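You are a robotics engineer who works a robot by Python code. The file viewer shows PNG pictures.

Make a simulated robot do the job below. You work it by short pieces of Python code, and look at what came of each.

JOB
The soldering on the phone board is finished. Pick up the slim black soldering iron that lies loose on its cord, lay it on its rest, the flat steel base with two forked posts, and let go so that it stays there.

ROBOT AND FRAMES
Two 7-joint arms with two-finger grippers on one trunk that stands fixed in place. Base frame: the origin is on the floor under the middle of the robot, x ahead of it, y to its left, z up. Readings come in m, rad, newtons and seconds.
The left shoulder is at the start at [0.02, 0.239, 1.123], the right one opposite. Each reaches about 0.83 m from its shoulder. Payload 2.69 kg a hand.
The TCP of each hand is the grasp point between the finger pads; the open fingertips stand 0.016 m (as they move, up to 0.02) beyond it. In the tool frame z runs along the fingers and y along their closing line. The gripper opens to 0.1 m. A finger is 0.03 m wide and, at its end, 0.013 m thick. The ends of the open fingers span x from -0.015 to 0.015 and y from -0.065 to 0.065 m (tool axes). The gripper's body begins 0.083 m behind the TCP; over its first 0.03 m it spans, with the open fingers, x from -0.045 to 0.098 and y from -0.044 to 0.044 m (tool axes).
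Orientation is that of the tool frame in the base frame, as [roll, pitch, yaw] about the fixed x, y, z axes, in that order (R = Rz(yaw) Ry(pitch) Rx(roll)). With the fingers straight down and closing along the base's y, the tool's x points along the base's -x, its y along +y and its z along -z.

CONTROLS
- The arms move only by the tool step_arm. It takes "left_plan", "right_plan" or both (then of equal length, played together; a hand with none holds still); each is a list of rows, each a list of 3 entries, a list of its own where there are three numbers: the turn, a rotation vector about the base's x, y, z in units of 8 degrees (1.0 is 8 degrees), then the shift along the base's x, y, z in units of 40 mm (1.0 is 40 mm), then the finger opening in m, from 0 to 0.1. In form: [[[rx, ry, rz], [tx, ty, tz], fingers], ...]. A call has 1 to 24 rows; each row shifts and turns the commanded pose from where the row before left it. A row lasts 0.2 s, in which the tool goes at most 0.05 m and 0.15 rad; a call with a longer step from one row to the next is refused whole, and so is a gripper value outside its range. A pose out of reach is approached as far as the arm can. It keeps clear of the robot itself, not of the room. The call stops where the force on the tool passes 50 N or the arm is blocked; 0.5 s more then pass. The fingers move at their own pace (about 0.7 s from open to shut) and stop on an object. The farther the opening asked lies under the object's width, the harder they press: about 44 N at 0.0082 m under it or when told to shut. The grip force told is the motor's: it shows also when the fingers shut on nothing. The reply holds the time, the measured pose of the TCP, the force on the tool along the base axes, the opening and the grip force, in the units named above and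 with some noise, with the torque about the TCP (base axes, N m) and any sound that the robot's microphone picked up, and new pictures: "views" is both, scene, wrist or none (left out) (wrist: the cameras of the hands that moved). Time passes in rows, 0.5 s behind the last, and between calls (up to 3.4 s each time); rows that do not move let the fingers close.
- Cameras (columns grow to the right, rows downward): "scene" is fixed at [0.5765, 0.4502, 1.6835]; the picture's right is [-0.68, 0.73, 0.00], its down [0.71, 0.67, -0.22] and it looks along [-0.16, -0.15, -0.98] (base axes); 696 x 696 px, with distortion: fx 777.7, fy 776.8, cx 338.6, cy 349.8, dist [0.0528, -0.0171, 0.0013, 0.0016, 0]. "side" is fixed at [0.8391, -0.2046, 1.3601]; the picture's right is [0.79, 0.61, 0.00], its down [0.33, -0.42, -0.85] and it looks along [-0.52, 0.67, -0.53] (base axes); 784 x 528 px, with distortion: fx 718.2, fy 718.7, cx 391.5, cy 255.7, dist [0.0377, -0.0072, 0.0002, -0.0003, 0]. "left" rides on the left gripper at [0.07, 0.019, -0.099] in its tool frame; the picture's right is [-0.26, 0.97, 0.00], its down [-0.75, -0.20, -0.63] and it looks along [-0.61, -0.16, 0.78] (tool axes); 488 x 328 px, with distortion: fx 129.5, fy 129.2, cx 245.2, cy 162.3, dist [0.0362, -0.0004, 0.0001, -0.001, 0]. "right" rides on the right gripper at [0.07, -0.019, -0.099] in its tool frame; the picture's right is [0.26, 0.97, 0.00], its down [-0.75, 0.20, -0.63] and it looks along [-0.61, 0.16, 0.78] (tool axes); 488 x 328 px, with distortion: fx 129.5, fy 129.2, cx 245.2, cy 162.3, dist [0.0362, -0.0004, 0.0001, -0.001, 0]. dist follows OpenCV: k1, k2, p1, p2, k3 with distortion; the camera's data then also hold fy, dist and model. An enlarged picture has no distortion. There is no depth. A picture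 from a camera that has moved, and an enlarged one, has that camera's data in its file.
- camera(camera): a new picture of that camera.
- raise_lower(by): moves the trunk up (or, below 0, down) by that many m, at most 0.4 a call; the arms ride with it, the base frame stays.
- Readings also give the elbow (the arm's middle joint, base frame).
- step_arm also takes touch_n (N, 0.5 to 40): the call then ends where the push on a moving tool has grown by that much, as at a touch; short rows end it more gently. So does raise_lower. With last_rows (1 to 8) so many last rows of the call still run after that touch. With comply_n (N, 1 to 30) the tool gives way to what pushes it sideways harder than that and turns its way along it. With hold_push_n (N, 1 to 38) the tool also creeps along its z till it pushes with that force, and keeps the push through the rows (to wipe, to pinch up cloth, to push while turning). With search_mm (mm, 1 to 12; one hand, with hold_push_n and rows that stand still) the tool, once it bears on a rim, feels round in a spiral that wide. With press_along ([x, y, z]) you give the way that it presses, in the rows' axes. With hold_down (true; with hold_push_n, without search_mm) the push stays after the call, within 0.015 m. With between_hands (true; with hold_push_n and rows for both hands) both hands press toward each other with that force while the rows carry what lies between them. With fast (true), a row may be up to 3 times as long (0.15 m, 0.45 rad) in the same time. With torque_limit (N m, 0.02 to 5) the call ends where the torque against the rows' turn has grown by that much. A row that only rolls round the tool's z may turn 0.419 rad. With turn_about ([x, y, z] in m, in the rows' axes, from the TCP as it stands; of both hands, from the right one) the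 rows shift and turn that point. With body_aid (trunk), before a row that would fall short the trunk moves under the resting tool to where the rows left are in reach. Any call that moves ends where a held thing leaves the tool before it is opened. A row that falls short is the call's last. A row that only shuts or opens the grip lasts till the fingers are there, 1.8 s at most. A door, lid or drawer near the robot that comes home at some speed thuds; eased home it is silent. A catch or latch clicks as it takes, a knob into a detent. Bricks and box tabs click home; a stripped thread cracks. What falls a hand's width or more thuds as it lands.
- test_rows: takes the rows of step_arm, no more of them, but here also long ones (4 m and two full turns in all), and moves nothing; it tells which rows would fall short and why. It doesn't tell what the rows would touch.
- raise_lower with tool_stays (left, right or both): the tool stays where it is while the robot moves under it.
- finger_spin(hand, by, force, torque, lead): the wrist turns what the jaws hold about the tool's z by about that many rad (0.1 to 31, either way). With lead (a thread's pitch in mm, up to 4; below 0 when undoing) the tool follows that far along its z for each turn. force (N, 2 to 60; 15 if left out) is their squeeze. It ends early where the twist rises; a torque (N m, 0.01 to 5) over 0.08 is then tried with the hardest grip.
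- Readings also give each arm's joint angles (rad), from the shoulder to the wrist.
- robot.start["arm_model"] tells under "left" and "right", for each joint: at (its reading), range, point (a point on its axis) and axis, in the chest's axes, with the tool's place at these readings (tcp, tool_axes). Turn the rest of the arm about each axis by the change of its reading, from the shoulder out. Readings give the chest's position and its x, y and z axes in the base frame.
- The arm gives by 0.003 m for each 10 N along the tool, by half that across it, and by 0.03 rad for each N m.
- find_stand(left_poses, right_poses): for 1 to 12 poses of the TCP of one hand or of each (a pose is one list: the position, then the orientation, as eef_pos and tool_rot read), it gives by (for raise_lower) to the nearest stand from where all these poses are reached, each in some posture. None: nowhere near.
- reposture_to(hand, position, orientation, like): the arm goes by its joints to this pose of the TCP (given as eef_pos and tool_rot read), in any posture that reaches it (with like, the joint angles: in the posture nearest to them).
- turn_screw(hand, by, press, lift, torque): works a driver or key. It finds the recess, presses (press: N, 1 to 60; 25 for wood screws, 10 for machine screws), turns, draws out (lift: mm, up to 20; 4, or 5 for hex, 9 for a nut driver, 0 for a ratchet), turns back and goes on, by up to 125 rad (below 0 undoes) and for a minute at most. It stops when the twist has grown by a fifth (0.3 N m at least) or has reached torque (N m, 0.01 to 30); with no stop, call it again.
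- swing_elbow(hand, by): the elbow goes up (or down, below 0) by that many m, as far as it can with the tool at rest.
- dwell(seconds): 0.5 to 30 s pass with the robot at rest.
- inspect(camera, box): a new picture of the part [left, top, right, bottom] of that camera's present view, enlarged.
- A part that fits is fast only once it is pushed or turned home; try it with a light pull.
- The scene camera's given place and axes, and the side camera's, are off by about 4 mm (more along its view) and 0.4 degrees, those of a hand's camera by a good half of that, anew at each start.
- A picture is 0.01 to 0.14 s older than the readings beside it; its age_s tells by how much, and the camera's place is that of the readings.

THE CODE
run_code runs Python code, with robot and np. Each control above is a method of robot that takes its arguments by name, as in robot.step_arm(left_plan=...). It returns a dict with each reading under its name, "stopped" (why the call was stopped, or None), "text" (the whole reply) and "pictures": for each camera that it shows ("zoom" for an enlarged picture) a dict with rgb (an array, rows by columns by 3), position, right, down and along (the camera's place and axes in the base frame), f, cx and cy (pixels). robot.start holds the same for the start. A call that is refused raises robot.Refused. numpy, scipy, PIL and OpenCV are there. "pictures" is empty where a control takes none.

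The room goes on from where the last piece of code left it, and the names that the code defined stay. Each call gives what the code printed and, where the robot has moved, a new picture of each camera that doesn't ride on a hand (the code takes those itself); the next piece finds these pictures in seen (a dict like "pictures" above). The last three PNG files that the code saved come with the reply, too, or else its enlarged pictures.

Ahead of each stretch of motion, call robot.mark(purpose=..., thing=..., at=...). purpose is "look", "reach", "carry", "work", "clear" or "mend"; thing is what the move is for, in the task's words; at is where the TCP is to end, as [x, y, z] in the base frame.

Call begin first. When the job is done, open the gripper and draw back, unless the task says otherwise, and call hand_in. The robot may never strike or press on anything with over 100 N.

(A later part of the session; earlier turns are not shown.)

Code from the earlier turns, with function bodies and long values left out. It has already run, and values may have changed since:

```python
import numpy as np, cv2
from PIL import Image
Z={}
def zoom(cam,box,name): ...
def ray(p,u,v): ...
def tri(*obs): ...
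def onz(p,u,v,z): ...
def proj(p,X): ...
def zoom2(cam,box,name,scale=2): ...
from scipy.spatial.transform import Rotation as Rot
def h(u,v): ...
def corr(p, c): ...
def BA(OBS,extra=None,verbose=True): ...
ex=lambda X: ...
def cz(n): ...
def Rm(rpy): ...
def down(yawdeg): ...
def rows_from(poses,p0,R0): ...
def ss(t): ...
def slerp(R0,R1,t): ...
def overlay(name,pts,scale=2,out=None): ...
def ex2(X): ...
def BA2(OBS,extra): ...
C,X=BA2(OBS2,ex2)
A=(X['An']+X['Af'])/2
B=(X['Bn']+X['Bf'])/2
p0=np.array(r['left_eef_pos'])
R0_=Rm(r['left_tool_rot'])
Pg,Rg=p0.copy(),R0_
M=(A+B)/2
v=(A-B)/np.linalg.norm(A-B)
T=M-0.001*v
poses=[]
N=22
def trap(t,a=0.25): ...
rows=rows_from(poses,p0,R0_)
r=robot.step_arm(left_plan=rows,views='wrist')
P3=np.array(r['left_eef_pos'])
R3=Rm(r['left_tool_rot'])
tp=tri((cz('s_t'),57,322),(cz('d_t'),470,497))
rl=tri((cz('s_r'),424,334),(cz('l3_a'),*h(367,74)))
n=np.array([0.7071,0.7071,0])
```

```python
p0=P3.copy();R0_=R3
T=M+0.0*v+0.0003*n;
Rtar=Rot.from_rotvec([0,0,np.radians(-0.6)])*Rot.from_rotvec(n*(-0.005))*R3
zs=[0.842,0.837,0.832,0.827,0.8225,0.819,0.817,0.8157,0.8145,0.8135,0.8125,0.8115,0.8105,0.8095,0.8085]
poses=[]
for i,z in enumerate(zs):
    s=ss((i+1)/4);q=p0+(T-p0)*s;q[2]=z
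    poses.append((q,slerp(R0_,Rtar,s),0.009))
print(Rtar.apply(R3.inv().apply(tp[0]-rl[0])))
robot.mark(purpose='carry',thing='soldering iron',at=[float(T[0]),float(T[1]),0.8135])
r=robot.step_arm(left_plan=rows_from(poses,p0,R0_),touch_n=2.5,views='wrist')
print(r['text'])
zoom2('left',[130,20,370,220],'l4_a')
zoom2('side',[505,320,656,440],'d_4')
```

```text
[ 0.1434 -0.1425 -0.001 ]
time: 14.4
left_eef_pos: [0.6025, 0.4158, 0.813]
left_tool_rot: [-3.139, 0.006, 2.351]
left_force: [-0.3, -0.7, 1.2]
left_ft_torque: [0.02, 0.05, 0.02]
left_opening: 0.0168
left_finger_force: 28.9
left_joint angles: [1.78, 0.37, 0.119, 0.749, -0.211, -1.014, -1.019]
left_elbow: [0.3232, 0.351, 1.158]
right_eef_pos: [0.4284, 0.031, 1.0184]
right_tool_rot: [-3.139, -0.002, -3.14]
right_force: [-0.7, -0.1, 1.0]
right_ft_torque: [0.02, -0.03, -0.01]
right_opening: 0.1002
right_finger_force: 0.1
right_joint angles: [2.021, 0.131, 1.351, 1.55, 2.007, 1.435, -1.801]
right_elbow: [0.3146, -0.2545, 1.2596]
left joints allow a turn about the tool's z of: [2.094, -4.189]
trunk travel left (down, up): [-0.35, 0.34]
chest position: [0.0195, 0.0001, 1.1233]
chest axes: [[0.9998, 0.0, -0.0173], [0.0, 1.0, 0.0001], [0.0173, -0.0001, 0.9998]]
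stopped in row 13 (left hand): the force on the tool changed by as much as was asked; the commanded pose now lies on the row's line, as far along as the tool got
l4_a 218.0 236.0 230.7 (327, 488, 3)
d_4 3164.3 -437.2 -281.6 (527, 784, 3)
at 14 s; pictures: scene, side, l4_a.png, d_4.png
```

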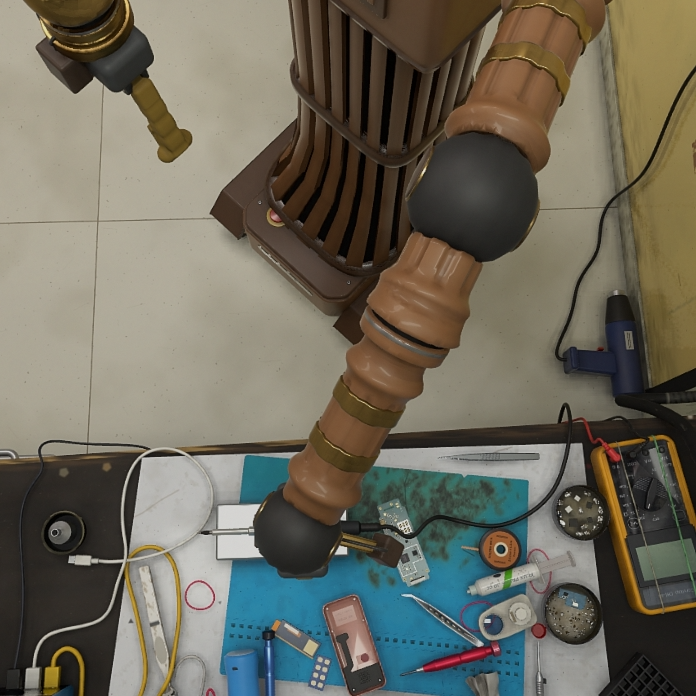

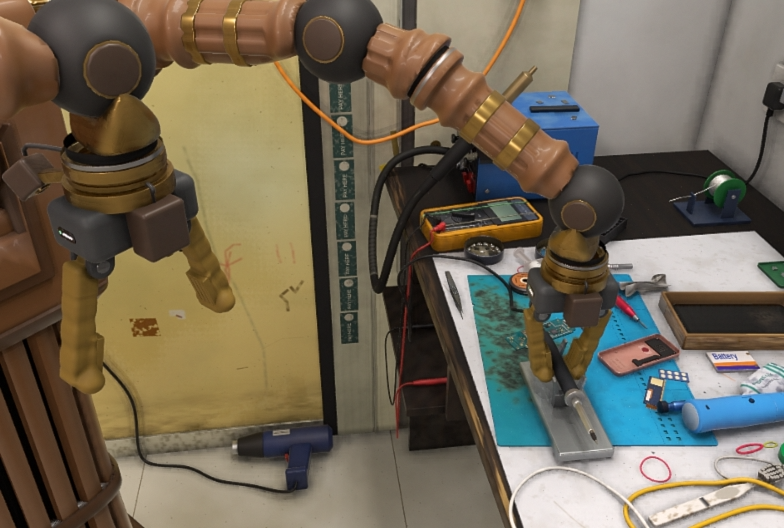

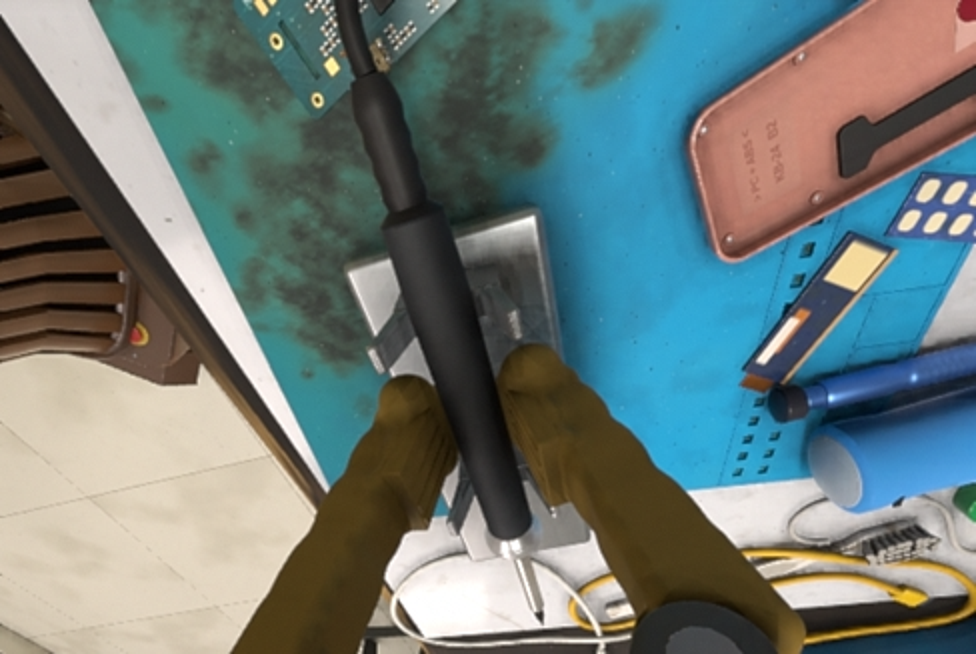

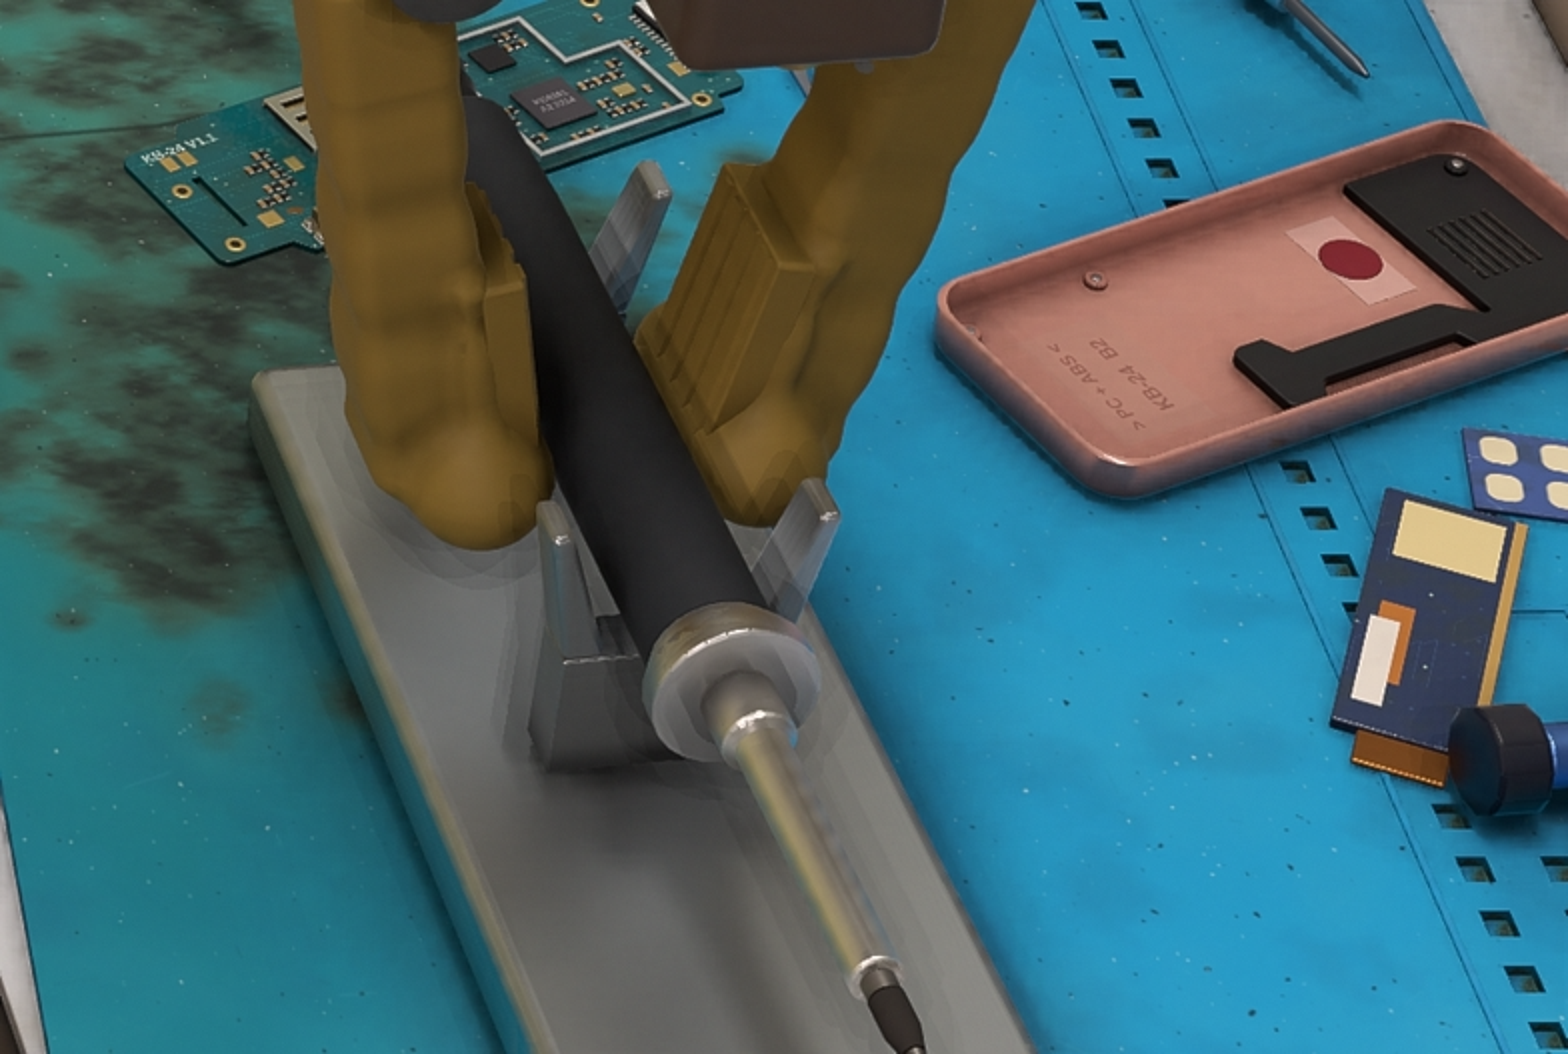

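```python
p0=np.array(r['left_eef_pos']);R0_=Rm(r['left_tool_rot'])
T=np.array([0.53,0.345,0.95])
poses=[(p0,R0_,0.045)];N=10
for i in range(1,N+1):
    q=p0+(T-p0)*ss((i-4)/6);q[2]=p0[2]+(T[2]-p0[2])*ss(i/N)
    poses.append((q,R0_,0.045 if i<5 else 0.1))
robot.mark(purpose='clear',thing='soldering iron',at=list(map(float,T)))
r=robot.step_arm(left_plan=rows_from(poses,p0,R0_))
print(r['text'])
zoom2('scene',[190,440,430,620],'s_end',scale=1)
zoom2('side',[480,290,660,470],'d_end')
```

```text
time: 17.5
left_eef_pos: [0.5295, 0.3452, 0.9489]
left_tool_rot: [3.133, 0.012, 2.352]
left_force: [-1.4, 0.1, -0.1]
left_ft_torque: [-0.01, 0.01, 0.0]
left_opening: 0.0996
left_finger_force: 0.1
left_joint angles: [2.377, 0.291, 0.005, 1.471, -0.265, -0.873, -0.826]
left_elbow: [0.2574, 0.332, 1.3263]
right_eef_pos: [0.4285, 0.0311, 1.0183]
right_tool_rot: [-3.139, -0.002, -3.14]
right_force: [-0.1, 0.3, 0.6]
right_ft_torque: [0.02, 0.01, 0.01]
right_opening: 0.1002
right_finger_force: 0.0
right_joint angles: [2.021, 0.129, 1.351, 1.55, 2.007, 1.435, -1.803]
right_elbow: [0.3146, -0.2545, 1.2596]
left joints allow a turn about the tool's z of: [2.618, -4.538]
trunk travel left (down, up): [-0.35, 0.34]
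chest position: [0.0195, 0.0002, 1.1233]
chest axes: [[0.9998, -0.0001, -0.0173], [0.0001, 1.0, 0.0], [0.0173, 0.0, 0.9998]]
s_end 2259.9 431.0 -173.1 (696, 696, 3)
d_end 2111.0 -130.4 -100.2 (527, 784, 3)
at 18 s; pictures: scene, side, s_end.png, d_end.png
```

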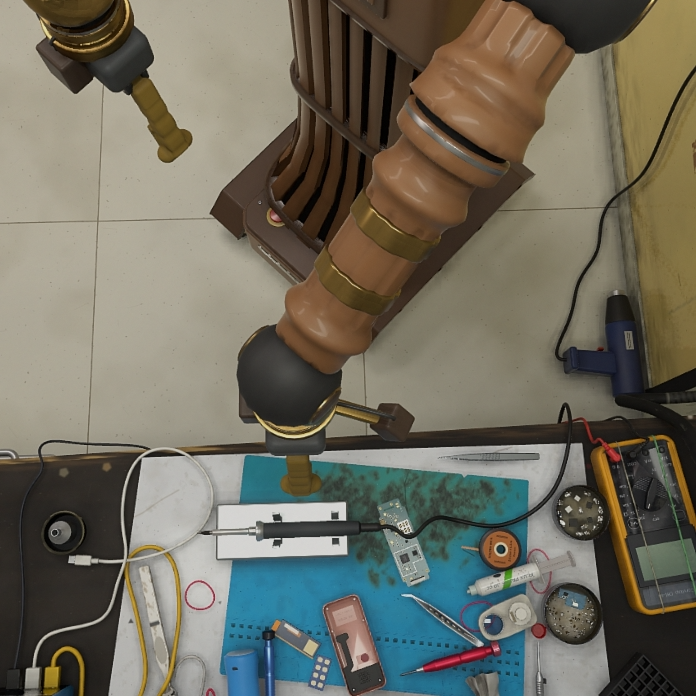

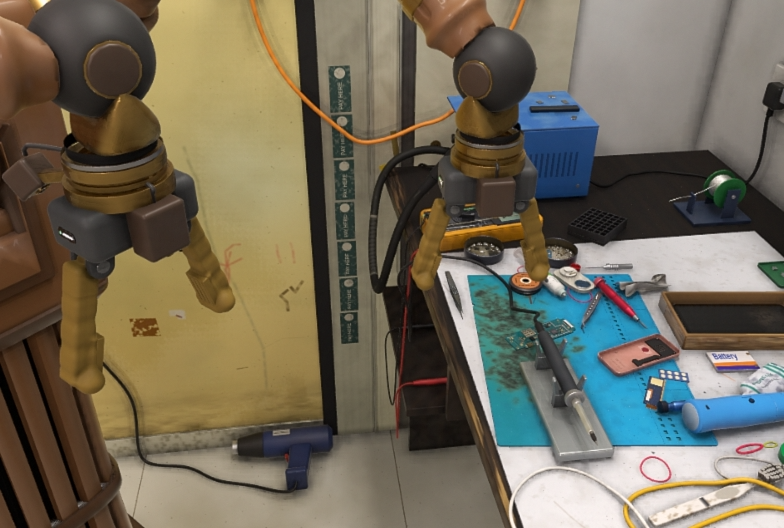

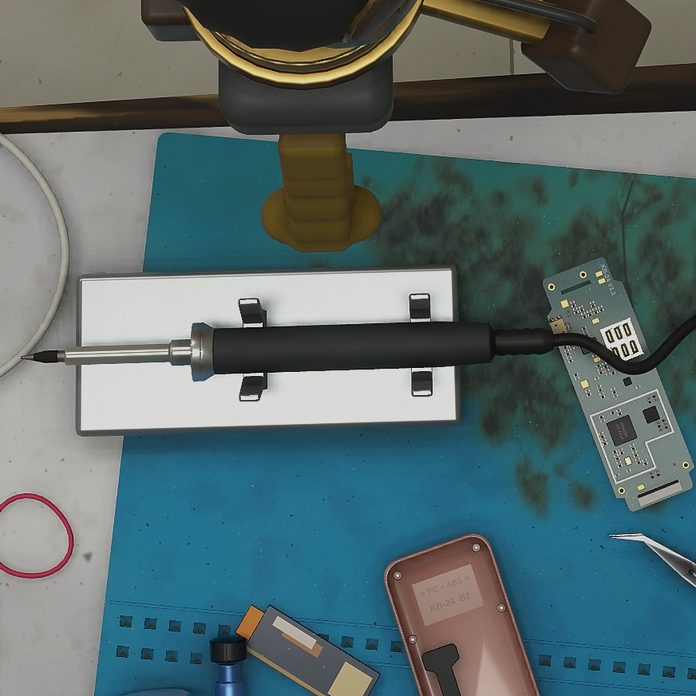

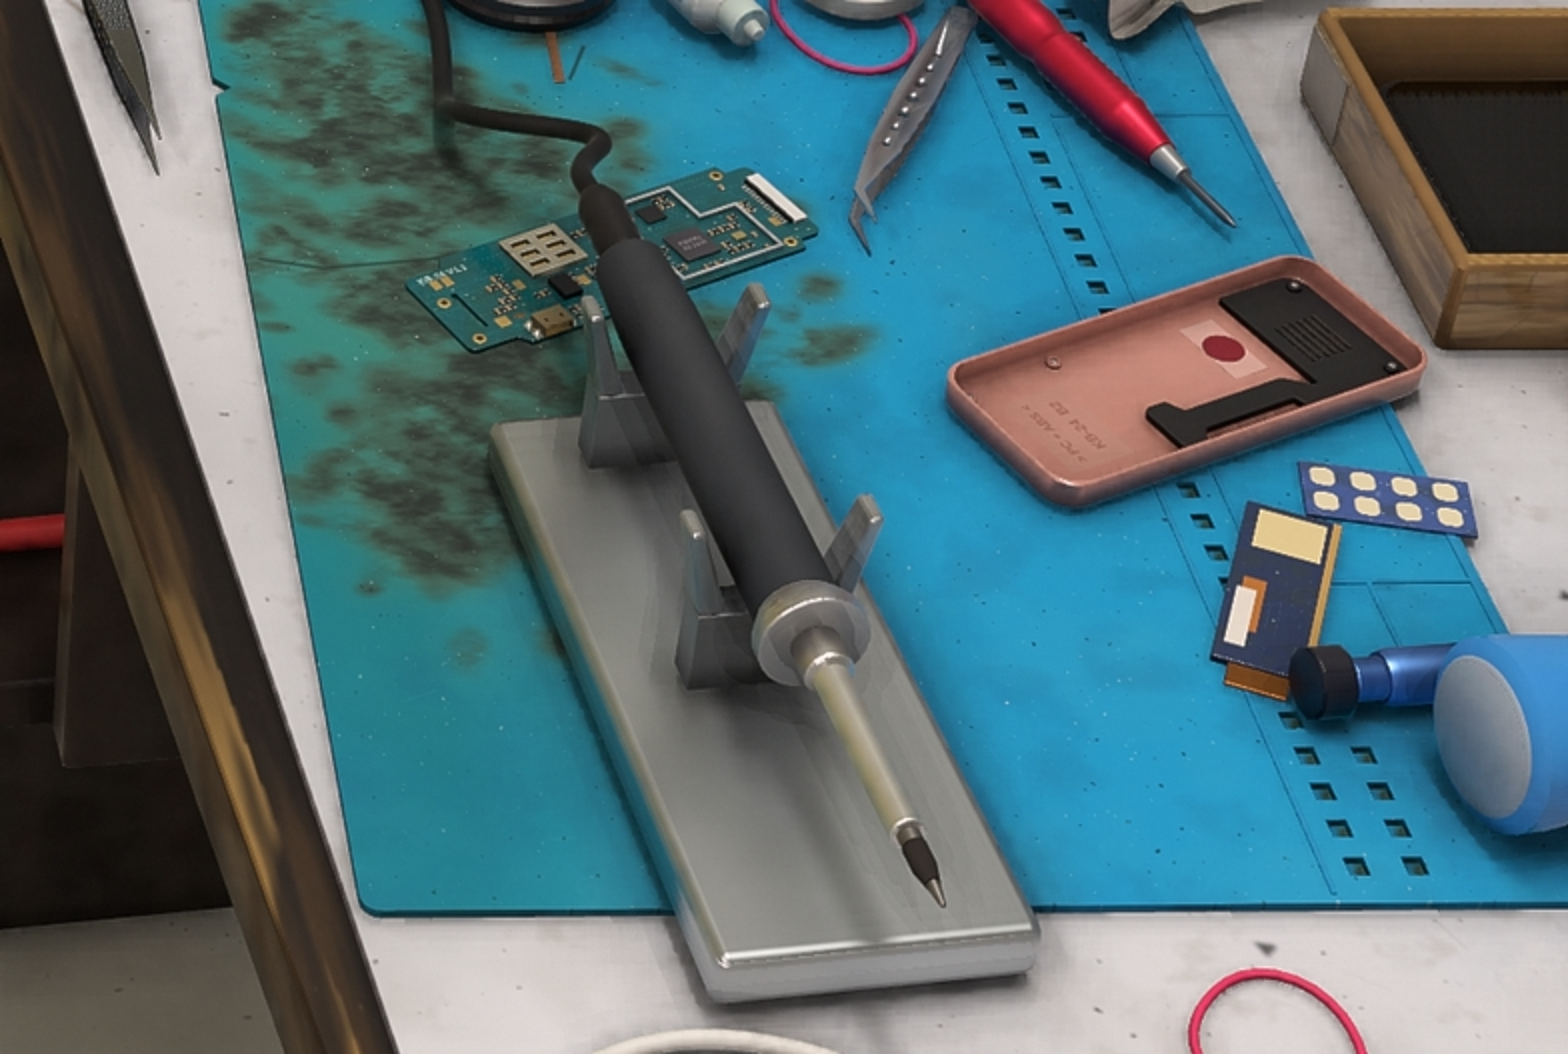

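```python
before=Z['s_end']['rgb'].astype(float)
print(robot.dwell(seconds=2)['text'].splitlines()[0])
zoom2('scene',[190,440,430,620],'s_end2',scale=1)
d=np.abs(cv2.GaussianBlur(before,(0,0),1.5)-cv2.GaussianBlur(Z['s_end2']['rgb'].astype(float),(0,0),1.5)).max(2)
print('max change around iron',d[280:420,10:560].max())
now=robot.camera(camera='scene')['pictures']['scene']['rgb'].astype(float)
d=np.abs(cv2.GaussianBlur(now,(0,0),1)-cv2.GaussianBlur(robot.start['pictures']['scene']['rgb'].astype(float),(0,0),1)).max(2)
Image.fromarray(np.clip(d[380:]*4,0,255).astype(np.uint8)).resize((1392,632)).save('diff.png')
```

```text
time: 19.5
s_end2 2259.9 431.0 -173.1 (696, 696, 3)
max change around iron 1.5630258296021964
at 20 s; pictures: scene, side, s_end2.png, diff.png
```

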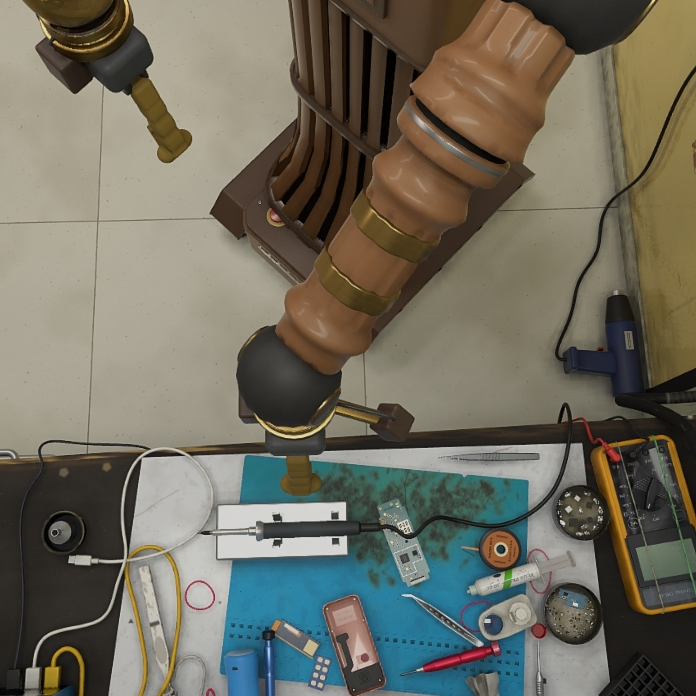

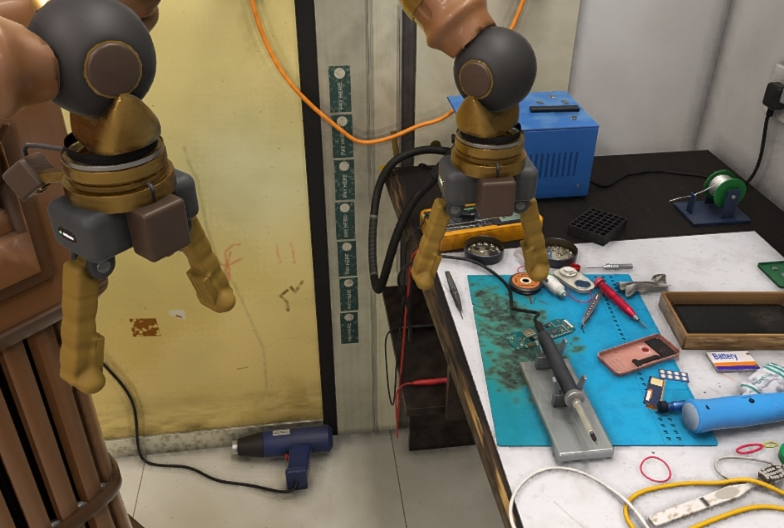

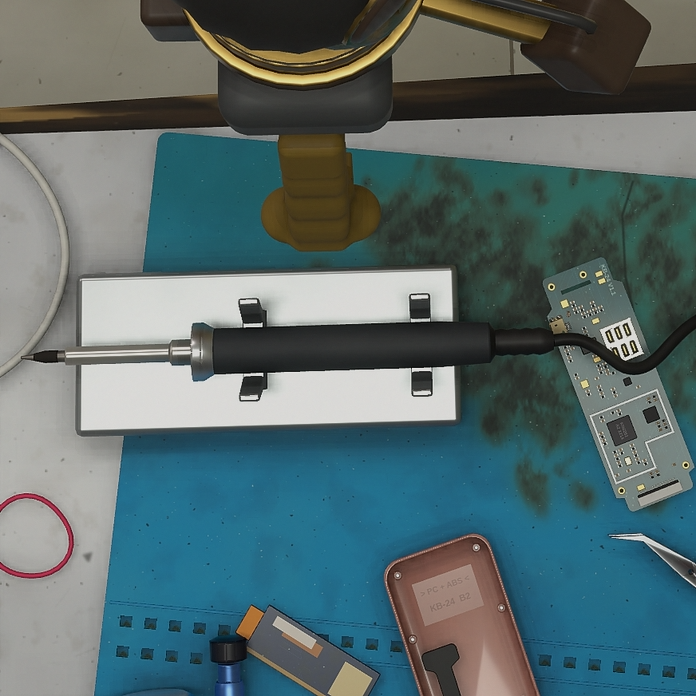

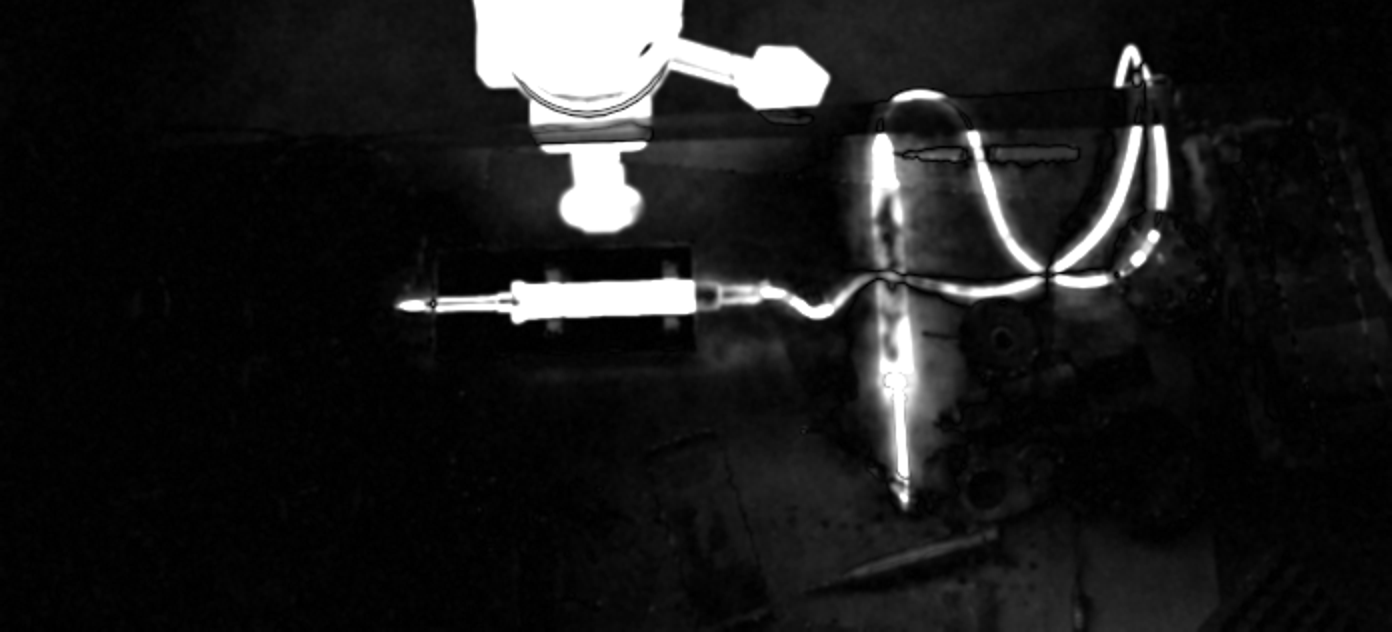

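Request:
hand_in()

```text
Handed in.
```

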